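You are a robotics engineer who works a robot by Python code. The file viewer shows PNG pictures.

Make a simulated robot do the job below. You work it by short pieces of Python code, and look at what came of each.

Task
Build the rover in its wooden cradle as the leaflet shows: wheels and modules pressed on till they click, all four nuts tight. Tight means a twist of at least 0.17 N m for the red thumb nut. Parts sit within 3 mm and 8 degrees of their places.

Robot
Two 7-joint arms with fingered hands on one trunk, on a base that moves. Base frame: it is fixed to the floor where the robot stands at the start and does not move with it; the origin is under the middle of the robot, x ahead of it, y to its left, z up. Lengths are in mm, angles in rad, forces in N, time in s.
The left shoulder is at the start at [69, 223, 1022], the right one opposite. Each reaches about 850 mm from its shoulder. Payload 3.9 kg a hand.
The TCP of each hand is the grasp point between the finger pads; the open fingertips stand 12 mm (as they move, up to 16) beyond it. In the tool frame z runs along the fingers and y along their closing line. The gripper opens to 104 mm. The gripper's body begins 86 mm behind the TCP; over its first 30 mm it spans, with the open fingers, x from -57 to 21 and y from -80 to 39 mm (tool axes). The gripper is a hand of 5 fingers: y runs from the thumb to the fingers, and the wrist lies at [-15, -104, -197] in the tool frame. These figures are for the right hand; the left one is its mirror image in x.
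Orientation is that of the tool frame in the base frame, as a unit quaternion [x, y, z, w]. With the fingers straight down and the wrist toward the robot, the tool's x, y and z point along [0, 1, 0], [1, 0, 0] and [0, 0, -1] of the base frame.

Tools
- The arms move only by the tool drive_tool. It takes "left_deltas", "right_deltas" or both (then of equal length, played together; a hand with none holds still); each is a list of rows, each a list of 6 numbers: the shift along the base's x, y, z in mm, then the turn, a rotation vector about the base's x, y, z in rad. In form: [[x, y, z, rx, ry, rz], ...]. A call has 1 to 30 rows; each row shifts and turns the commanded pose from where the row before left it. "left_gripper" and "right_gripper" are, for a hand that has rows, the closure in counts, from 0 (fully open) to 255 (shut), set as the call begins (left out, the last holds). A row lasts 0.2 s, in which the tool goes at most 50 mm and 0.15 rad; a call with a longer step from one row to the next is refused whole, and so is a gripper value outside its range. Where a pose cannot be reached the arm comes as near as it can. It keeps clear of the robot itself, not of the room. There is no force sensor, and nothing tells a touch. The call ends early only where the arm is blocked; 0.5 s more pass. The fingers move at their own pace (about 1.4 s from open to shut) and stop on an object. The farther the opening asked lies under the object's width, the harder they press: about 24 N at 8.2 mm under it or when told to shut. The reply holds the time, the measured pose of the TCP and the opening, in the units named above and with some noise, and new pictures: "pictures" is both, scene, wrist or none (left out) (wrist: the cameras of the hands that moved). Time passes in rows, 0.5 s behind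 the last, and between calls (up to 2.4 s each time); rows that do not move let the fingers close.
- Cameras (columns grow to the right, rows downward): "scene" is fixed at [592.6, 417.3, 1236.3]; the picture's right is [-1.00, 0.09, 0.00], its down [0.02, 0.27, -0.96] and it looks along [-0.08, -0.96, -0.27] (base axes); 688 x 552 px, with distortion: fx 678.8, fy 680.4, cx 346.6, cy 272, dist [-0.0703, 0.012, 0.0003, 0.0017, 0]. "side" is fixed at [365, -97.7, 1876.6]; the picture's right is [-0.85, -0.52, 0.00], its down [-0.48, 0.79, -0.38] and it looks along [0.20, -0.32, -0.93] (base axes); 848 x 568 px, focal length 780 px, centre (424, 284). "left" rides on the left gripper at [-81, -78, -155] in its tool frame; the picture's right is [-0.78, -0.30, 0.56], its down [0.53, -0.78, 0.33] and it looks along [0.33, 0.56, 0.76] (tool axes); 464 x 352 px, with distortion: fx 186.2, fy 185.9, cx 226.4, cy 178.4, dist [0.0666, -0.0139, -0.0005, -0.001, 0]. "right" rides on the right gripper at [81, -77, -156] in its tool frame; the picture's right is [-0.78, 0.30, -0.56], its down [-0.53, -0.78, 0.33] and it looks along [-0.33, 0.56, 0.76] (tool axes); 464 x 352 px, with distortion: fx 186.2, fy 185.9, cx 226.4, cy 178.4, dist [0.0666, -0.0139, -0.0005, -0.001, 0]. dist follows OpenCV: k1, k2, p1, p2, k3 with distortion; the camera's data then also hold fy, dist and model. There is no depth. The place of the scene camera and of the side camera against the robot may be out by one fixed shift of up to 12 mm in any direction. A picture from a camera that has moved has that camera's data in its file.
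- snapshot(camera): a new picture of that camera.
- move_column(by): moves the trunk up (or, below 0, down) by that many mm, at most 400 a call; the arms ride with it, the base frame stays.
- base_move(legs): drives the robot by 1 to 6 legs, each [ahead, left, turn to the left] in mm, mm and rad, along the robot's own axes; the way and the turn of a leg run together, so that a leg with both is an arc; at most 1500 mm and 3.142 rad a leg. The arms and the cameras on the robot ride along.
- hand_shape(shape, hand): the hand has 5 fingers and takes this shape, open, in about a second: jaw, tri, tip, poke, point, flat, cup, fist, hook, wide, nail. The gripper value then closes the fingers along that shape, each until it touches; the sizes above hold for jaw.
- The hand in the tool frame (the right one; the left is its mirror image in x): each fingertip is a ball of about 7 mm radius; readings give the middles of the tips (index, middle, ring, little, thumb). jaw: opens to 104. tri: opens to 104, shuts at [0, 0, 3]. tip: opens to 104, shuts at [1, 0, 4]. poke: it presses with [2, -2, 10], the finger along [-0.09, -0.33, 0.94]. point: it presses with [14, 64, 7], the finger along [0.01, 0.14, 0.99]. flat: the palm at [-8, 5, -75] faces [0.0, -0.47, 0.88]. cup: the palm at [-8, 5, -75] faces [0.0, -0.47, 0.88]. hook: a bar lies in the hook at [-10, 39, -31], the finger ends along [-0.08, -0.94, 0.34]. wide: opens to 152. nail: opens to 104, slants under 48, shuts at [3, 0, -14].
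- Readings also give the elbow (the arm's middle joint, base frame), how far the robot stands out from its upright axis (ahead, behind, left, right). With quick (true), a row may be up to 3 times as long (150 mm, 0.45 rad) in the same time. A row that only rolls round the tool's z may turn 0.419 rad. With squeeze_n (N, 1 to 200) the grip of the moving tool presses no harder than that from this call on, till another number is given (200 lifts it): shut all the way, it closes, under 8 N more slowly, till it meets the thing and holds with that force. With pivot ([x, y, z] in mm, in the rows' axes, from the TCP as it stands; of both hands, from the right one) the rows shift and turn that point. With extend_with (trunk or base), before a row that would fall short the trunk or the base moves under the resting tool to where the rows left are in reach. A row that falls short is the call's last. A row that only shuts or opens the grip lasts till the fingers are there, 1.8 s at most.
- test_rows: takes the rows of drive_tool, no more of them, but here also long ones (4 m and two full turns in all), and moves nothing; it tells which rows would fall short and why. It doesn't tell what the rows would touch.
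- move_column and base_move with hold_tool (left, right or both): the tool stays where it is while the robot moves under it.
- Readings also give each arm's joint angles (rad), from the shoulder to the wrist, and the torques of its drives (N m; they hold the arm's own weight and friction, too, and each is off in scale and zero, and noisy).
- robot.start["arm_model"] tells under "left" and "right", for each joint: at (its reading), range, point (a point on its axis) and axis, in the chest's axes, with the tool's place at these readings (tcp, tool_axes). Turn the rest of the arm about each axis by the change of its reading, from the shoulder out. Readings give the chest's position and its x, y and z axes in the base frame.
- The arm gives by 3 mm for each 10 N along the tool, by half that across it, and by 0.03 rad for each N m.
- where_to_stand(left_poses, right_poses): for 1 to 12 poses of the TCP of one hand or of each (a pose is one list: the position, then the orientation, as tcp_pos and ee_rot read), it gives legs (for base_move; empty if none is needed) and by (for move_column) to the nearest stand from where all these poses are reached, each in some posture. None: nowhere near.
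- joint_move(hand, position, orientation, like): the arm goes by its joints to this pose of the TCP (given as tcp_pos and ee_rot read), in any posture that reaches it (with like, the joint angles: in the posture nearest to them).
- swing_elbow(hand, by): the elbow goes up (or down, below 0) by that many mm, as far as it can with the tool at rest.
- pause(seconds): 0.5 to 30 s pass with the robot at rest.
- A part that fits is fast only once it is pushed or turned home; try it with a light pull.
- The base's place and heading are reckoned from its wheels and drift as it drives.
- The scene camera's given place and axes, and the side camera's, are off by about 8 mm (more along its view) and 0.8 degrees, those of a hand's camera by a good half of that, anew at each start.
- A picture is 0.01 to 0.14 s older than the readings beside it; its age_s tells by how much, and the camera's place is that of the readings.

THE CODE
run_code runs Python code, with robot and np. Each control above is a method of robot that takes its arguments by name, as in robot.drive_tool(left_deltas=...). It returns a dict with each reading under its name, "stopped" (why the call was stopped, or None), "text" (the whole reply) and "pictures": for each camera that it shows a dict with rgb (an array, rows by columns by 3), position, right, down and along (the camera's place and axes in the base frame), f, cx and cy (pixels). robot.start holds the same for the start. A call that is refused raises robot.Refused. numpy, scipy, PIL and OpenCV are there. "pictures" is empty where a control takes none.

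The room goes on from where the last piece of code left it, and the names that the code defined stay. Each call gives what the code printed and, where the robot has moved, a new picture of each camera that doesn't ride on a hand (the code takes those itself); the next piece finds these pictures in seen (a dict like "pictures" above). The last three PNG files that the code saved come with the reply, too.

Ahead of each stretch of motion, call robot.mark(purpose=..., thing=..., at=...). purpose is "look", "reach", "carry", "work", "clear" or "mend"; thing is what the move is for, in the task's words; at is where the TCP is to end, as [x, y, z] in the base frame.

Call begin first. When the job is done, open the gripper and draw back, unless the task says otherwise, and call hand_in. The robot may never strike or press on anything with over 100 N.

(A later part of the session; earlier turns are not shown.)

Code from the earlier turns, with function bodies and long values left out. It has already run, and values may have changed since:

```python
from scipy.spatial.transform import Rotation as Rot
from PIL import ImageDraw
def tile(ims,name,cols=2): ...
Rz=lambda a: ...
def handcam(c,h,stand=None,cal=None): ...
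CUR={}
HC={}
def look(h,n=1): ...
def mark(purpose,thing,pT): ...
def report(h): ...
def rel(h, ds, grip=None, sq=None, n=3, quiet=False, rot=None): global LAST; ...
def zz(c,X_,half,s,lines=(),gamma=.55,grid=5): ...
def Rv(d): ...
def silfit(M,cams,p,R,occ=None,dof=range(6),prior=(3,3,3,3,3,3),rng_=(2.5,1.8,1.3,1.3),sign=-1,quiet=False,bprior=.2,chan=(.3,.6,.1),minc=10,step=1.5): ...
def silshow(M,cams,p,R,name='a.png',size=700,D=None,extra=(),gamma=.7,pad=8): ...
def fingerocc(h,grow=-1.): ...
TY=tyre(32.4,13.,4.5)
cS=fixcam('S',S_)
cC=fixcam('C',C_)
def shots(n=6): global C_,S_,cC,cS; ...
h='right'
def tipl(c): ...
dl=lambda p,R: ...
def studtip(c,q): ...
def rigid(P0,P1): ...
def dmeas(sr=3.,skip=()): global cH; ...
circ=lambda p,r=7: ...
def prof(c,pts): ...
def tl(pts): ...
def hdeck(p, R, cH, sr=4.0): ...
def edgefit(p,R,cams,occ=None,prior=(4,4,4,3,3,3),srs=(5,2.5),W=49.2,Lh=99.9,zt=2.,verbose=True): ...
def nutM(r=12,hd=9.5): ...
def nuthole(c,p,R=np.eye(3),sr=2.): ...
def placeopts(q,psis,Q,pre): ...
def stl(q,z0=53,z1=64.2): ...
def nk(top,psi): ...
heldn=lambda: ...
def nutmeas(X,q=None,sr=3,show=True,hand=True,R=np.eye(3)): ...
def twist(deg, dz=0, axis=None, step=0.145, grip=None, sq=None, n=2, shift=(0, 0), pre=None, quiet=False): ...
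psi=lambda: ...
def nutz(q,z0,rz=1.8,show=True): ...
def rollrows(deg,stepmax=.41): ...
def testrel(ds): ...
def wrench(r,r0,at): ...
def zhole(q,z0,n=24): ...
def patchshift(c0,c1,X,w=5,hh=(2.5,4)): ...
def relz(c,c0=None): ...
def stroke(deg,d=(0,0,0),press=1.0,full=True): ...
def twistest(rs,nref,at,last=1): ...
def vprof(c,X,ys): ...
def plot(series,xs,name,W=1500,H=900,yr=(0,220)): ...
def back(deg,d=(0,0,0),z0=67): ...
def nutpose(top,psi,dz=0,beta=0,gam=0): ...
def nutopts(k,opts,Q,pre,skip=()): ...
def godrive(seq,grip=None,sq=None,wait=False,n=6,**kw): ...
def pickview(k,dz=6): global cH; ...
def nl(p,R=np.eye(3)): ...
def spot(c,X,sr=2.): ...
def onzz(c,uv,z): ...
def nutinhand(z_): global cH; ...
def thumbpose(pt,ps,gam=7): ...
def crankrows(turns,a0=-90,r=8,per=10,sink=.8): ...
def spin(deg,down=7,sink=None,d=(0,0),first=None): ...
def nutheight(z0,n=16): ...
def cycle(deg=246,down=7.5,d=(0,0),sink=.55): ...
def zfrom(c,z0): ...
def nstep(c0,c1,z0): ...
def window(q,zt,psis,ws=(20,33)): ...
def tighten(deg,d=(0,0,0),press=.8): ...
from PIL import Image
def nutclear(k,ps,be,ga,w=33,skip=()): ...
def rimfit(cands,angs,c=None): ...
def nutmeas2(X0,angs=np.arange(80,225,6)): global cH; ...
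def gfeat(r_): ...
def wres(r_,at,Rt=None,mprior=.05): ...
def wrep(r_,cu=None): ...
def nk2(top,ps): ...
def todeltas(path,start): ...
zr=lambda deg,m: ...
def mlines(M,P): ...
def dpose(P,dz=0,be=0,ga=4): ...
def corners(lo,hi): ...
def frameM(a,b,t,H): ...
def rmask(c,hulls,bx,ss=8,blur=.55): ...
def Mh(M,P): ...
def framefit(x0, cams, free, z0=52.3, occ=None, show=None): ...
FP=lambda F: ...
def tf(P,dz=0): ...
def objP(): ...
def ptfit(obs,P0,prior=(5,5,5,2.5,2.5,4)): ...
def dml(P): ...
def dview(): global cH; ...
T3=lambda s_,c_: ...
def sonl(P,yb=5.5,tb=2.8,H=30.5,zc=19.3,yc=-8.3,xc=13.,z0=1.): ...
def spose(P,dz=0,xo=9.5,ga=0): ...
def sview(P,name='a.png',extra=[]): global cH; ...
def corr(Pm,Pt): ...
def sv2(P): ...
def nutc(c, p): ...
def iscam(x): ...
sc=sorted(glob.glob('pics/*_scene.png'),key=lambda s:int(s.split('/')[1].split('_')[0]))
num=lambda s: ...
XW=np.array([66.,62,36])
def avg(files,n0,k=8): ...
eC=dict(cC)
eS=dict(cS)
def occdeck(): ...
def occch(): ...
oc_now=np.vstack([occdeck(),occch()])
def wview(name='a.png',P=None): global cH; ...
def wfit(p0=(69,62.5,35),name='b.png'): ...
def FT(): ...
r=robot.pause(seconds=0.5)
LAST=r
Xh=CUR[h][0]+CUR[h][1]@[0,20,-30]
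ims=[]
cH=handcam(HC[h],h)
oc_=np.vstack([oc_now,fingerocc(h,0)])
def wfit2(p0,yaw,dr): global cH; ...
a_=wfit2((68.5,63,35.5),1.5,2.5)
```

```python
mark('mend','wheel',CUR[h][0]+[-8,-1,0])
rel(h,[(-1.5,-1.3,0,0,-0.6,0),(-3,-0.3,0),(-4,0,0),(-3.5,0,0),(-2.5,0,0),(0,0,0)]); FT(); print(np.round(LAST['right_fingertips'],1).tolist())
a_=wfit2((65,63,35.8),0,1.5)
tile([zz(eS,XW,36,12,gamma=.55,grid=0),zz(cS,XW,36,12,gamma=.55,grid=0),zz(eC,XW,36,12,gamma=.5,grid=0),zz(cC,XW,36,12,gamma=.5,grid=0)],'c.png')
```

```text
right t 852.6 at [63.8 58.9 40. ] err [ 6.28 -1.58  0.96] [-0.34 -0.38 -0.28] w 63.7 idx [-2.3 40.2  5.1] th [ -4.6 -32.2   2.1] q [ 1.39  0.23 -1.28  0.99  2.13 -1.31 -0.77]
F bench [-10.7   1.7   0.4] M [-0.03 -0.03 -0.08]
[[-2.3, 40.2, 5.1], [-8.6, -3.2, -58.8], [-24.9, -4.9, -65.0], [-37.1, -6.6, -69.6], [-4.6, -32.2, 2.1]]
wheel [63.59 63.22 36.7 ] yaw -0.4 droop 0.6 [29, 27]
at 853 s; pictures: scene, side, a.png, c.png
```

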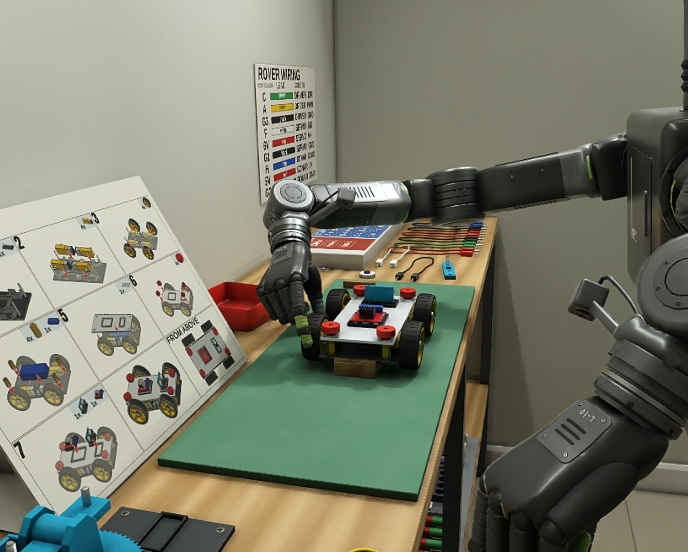

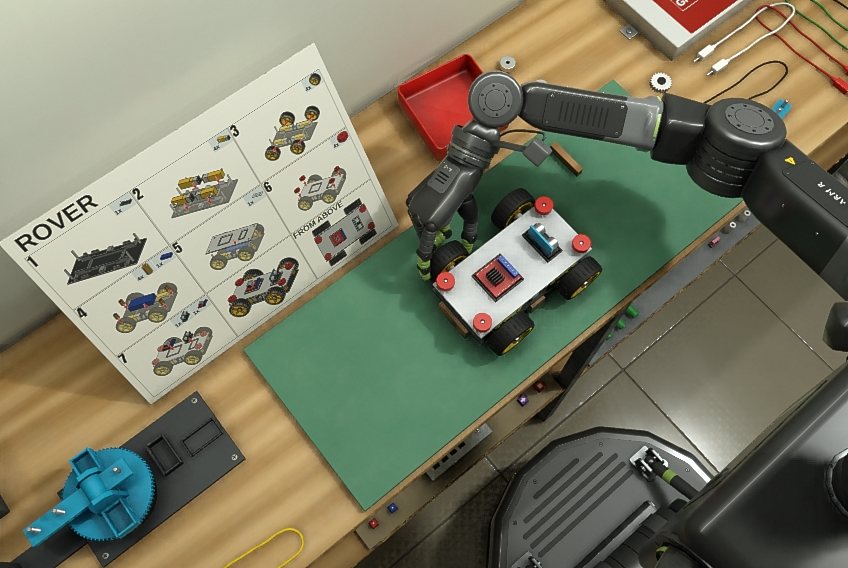

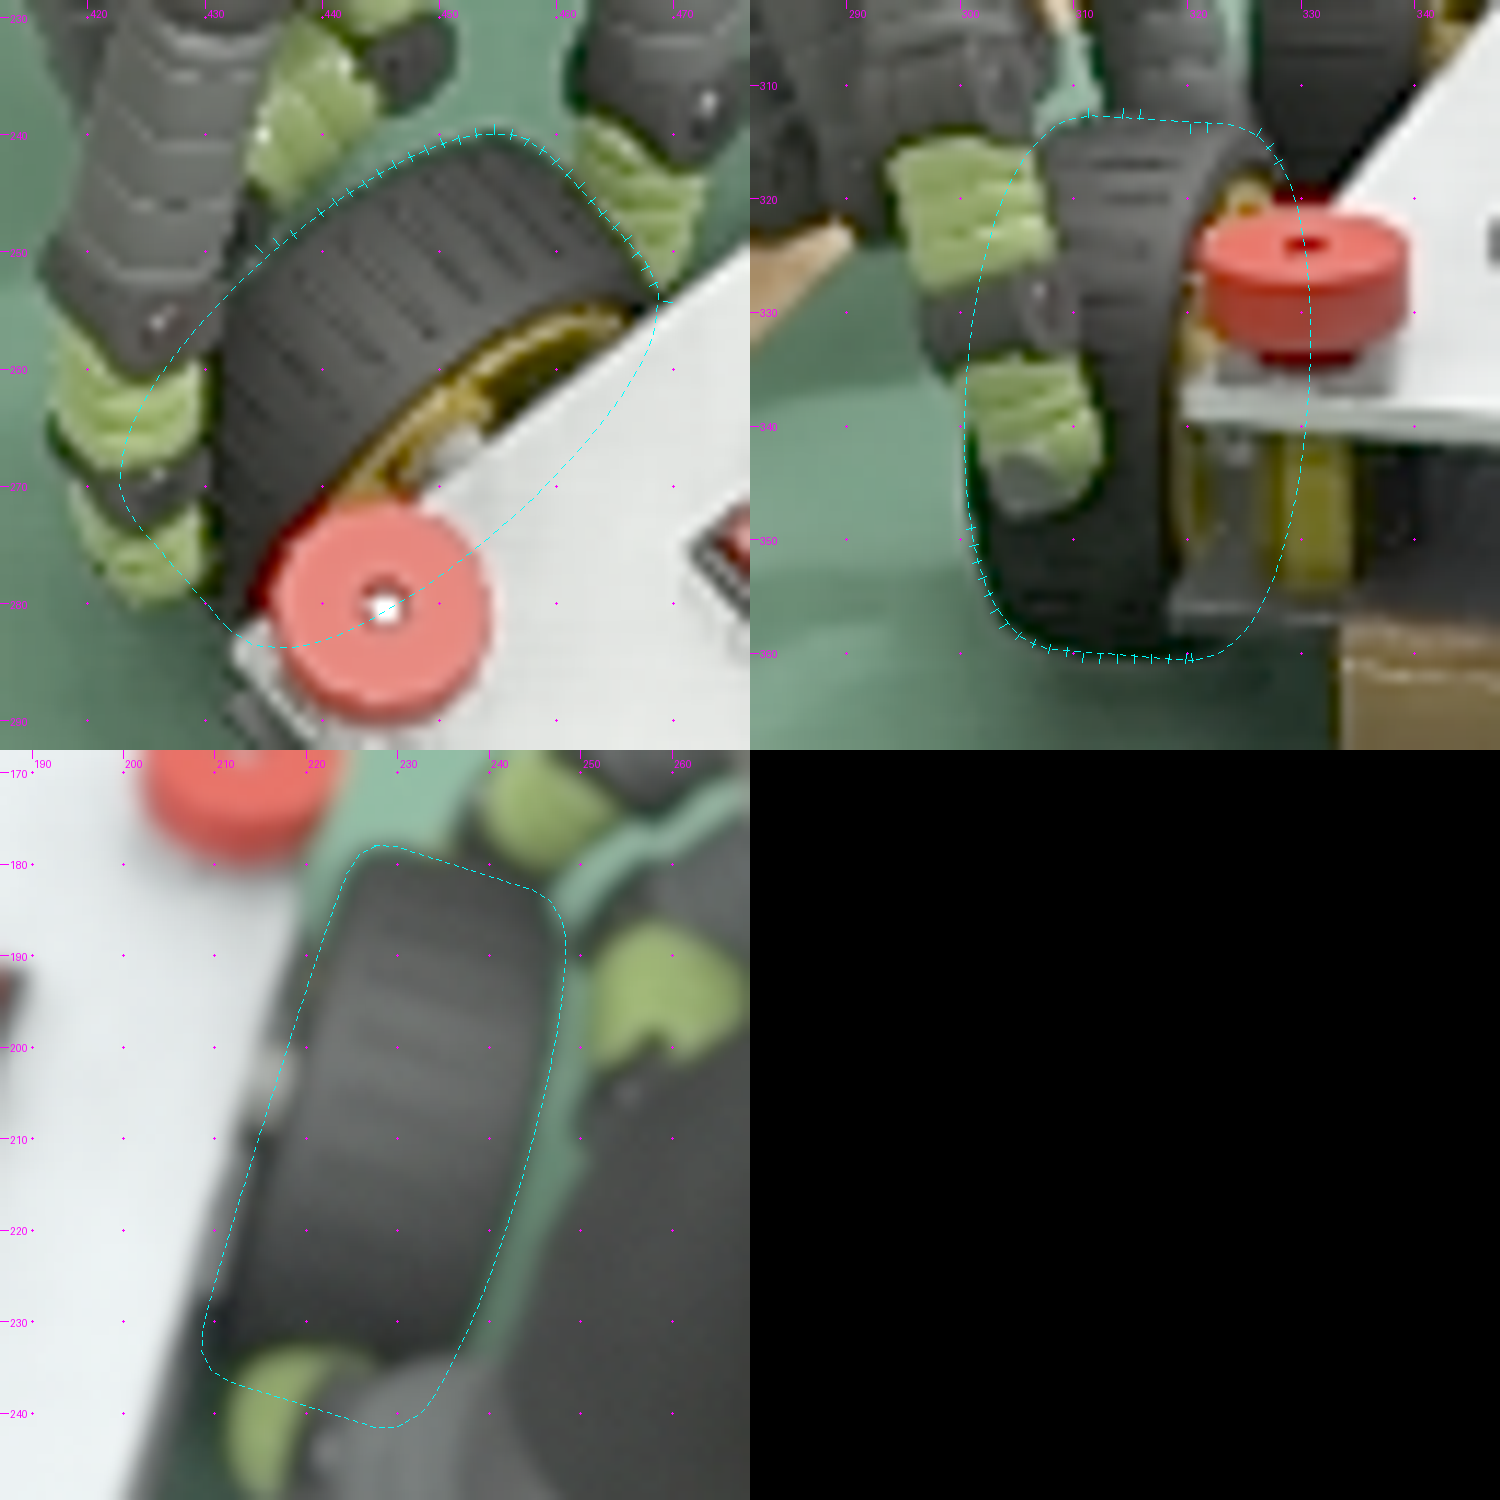

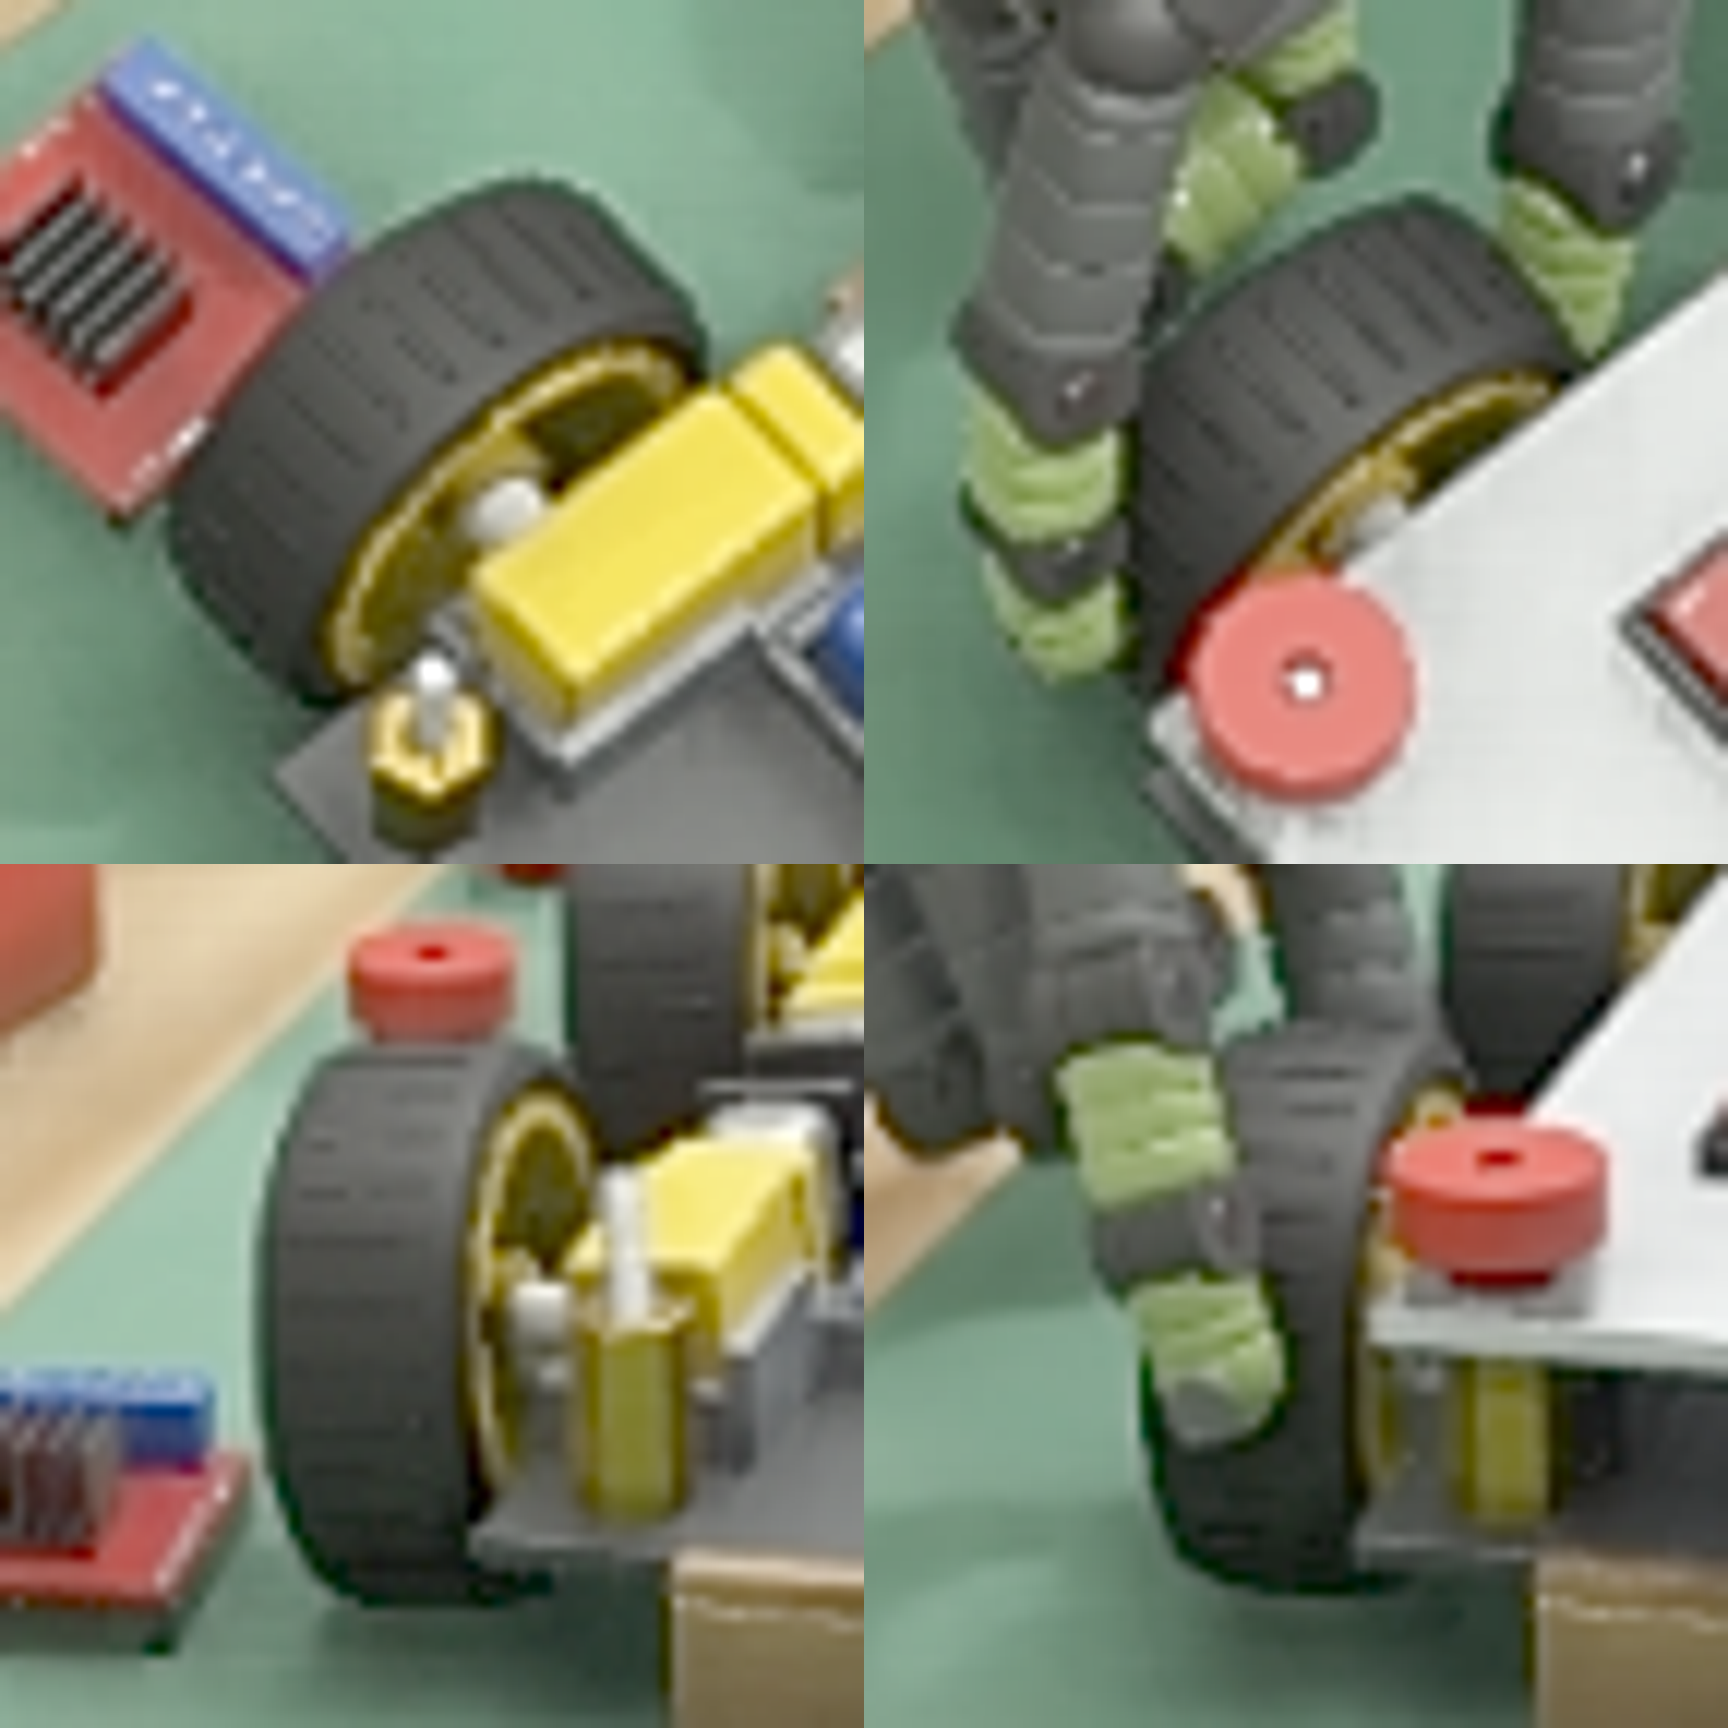

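```python
mark('mend','wheel',CUR[h][0]+[8,0,-1])
rel(h,[(4,0,0),(5,0,0),(4,0,0),(3,0,0)]); FT(); print(np.round(LAST['right_fingertips'],1).tolist())
a_=wfit2((66.5,63,35.8),0,2)
tile([zz(eS,XW,36,12,gamma=.55,grid=0),zz(cS,XW,36,12,gamma=.55,grid=0),zz(eC,XW,36,12,gamma=.5,grid=0),zz(cC,XW,36,12,gamma=.5,grid=0)],'c.png')
```

```text
right t 853.7 at [69.2 59.6 38.7] err [-4.33 -0.95 -0.29] [-0.11 -0.02  0.52] w 63.8 idx [ 0.  39.   5.8] th [  1.5 -32.7   3.5] q [ 1.4   0.18 -1.27  0.88  2.14 -1.36 -0.83]
F bench [3.8 2.3 2.4] M [-0.02  0.01 -0.15]
[[0.0, 39.0, 5.8], [-8.6, -3.2, -58.8], [-24.9, -4.9, -65.0], [-37.1, -6.6, -69.6], [1.5, -32.7, 3.5]]
wheel [65.45 62.43 36.64] yaw -1.8 droop 1.0 [35, 28]
at 854 s; pictures: scene, side, a.png, c.png
```

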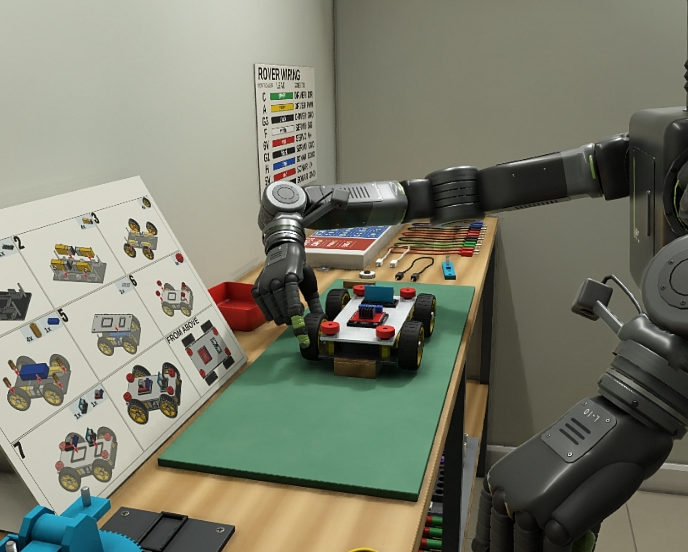

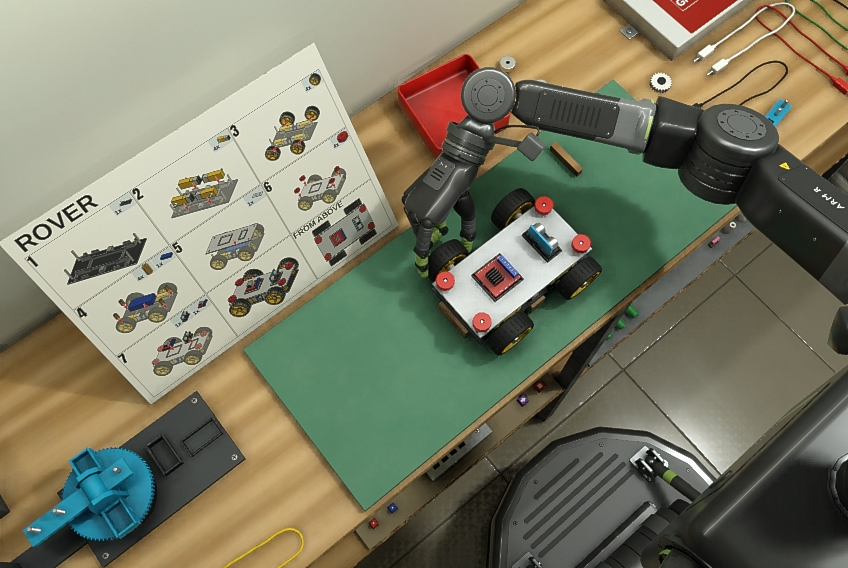

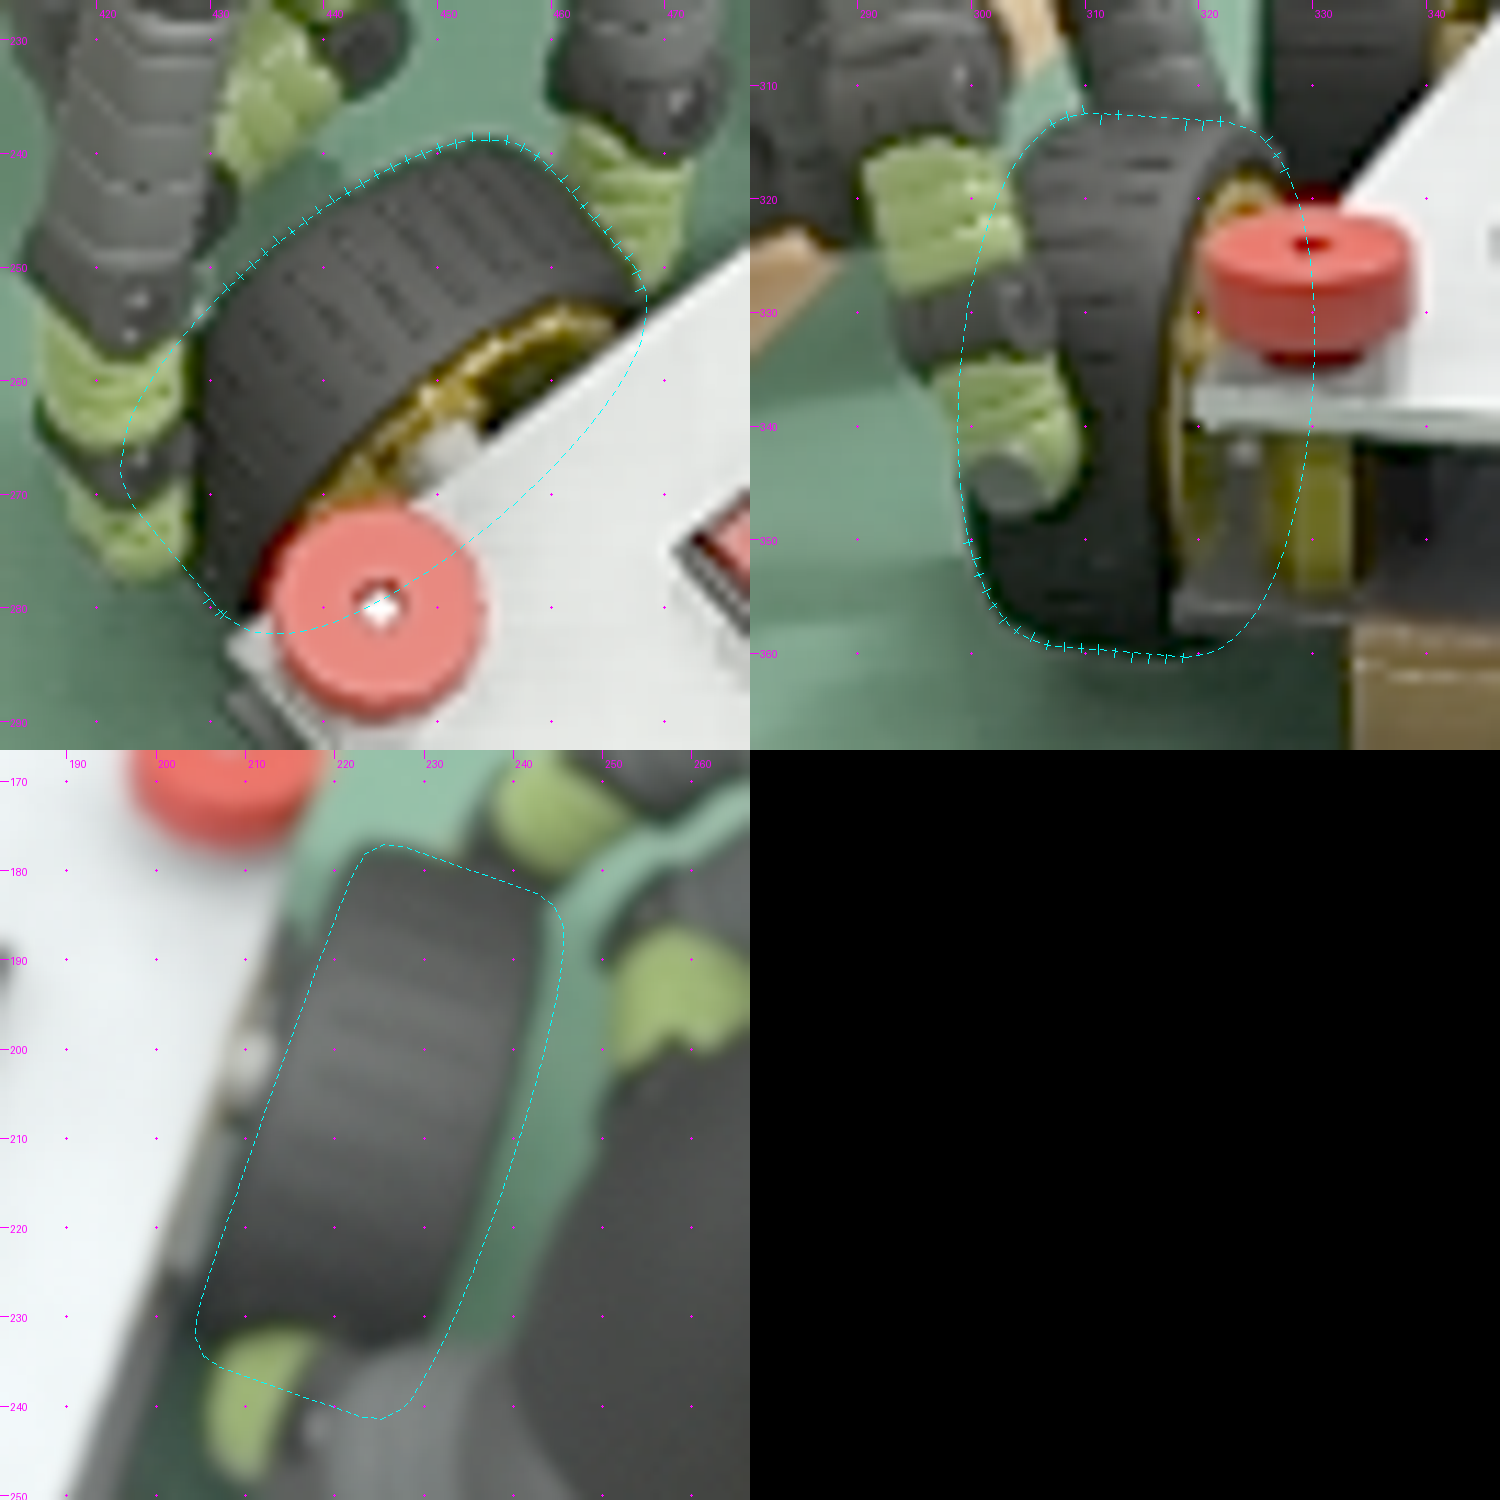

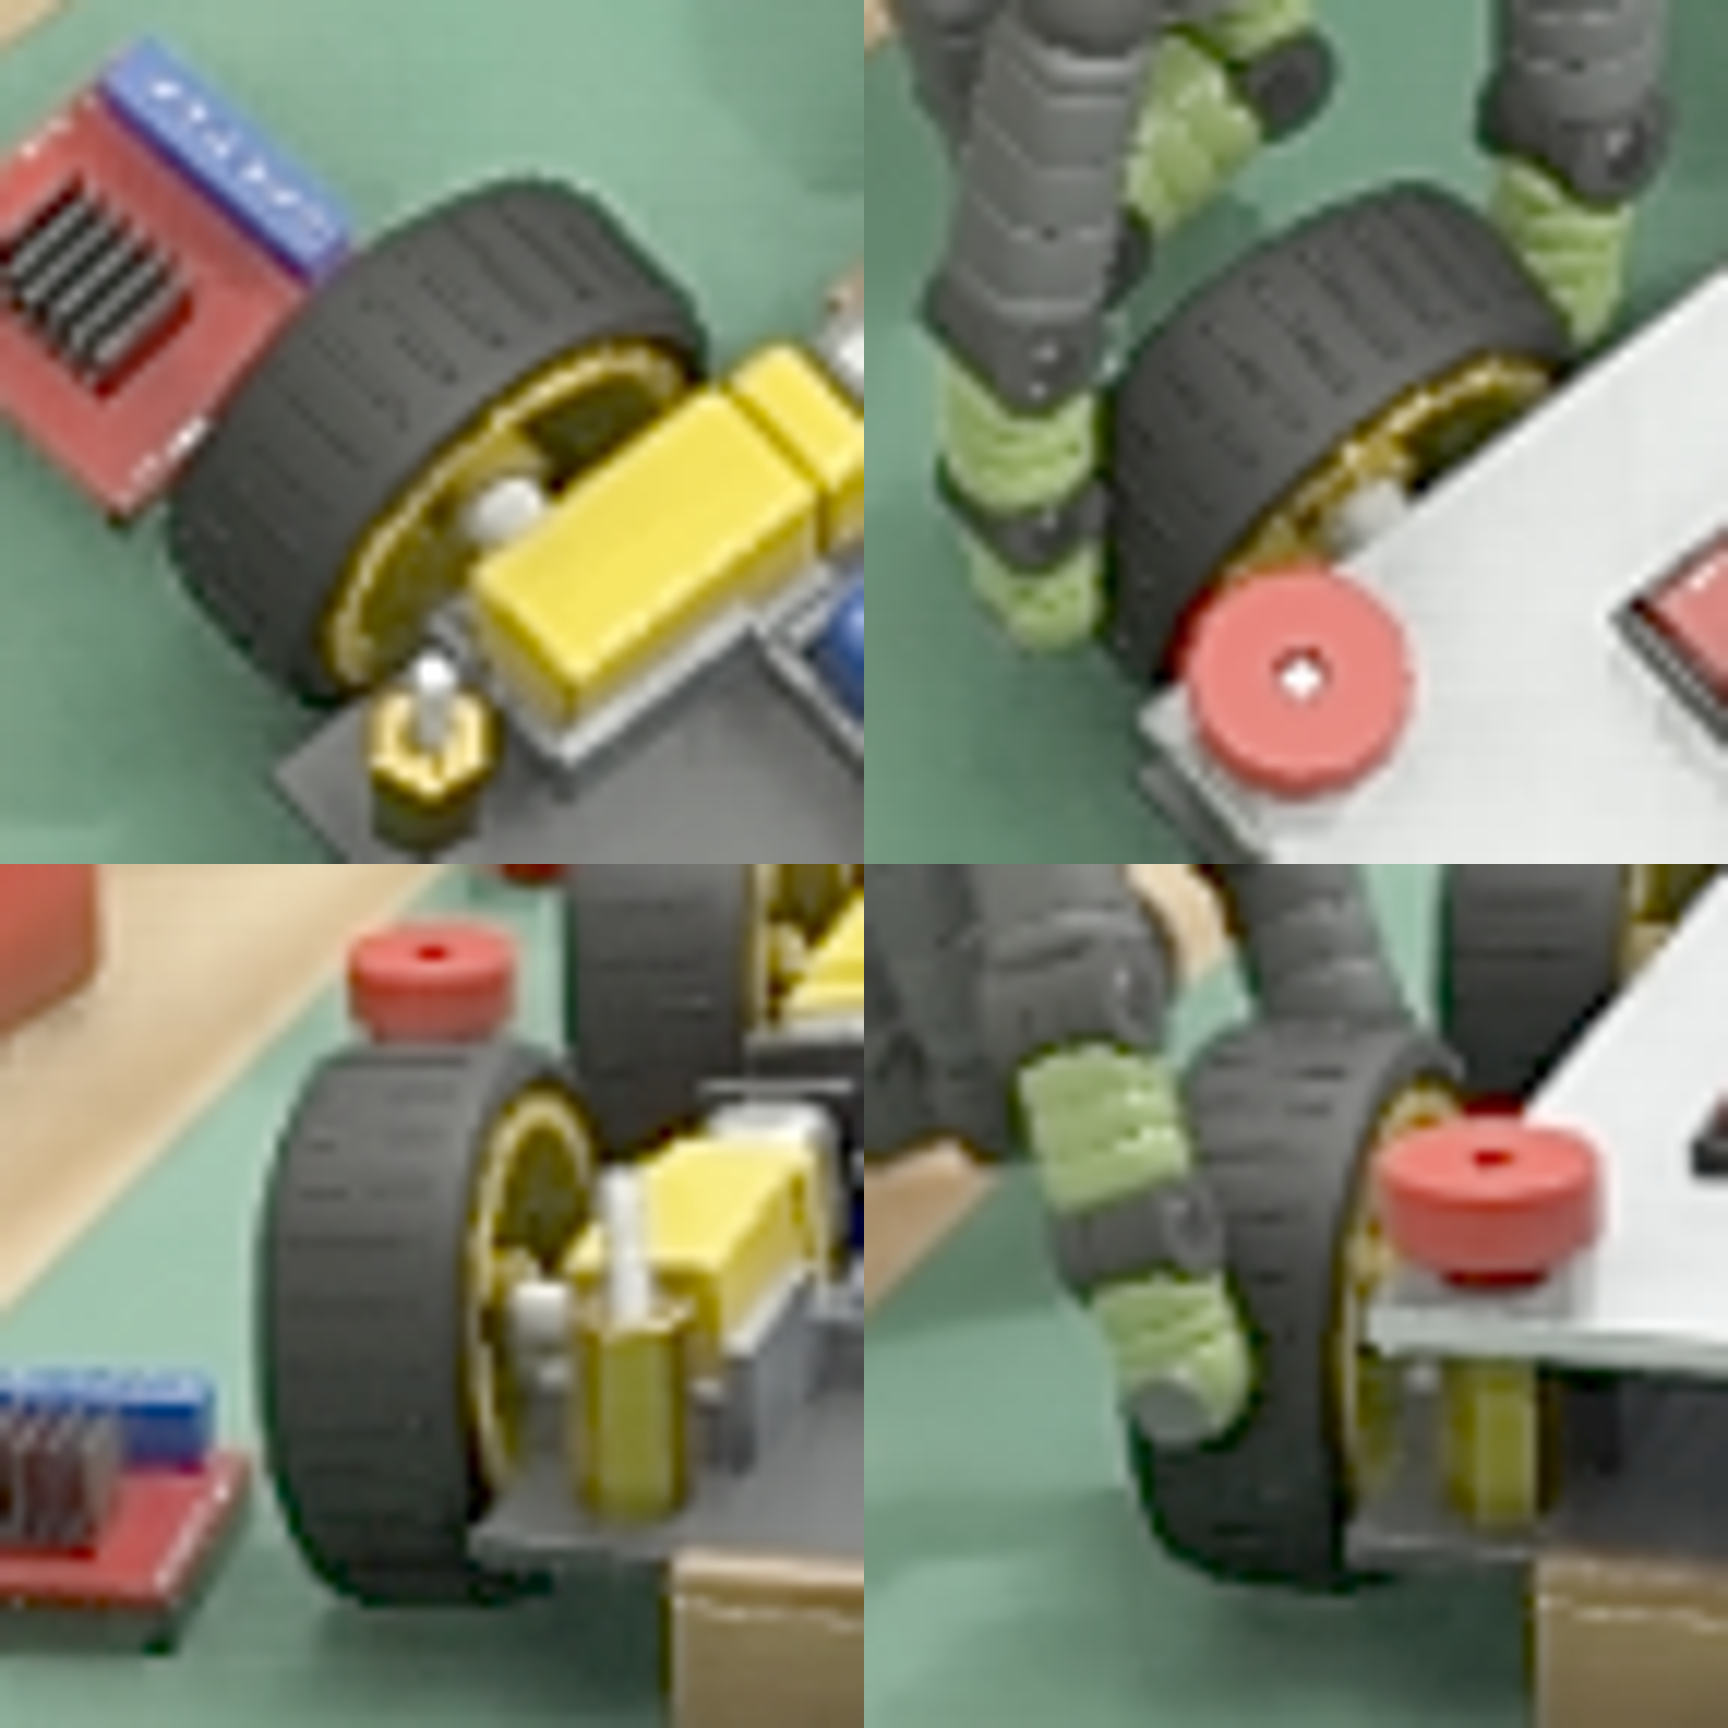

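```python
rel(h,[(0.3,-1.2,-0.8,0,0,1.0),(1.2,-0.4,-0.5,0,0,0.8)]); FT(); print(np.round(LAST['right_fingertips'],1).tolist())
a_=wfit2((66,62.5,36),0,2)
tile([zz(eS,XW,36,12,gamma=.55,grid=0),zz(cS,XW,36,12,gamma=.55,grid=0),zz(eC,XW,36,12,gamma=.5,grid=0),zz(cC,XW,36,12,gamma=.5,grid=0)],'c.png')
```

```text
right t 854.4 at [71.8 59.1 38.4] err [-3.17  0.23  0.7 ] [0.05 0.04 0.17] w 63.7 idx [ 1.2 39.   5.6] th [  1.7 -32.3   2.9] q [ 1.4   0.16 -1.26  0.83  2.14 -1.4  -0.86]
F bench [4.3 0.5 1.6] M [0.   0.01 0.01]
[[1.2, 39.0, 5.6], [-8.6, -3.2, -58.8], [-24.9, -4.9, -65.0], [-37.1, -6.6, -69.6], [1.7, -32.3, 2.9]]
wheel [66.53 62.61 36.3 ] yaw -0.7 droop 1.2 [36, 28]
at 854 s; pictures: scene, side, a.png, c.png
```

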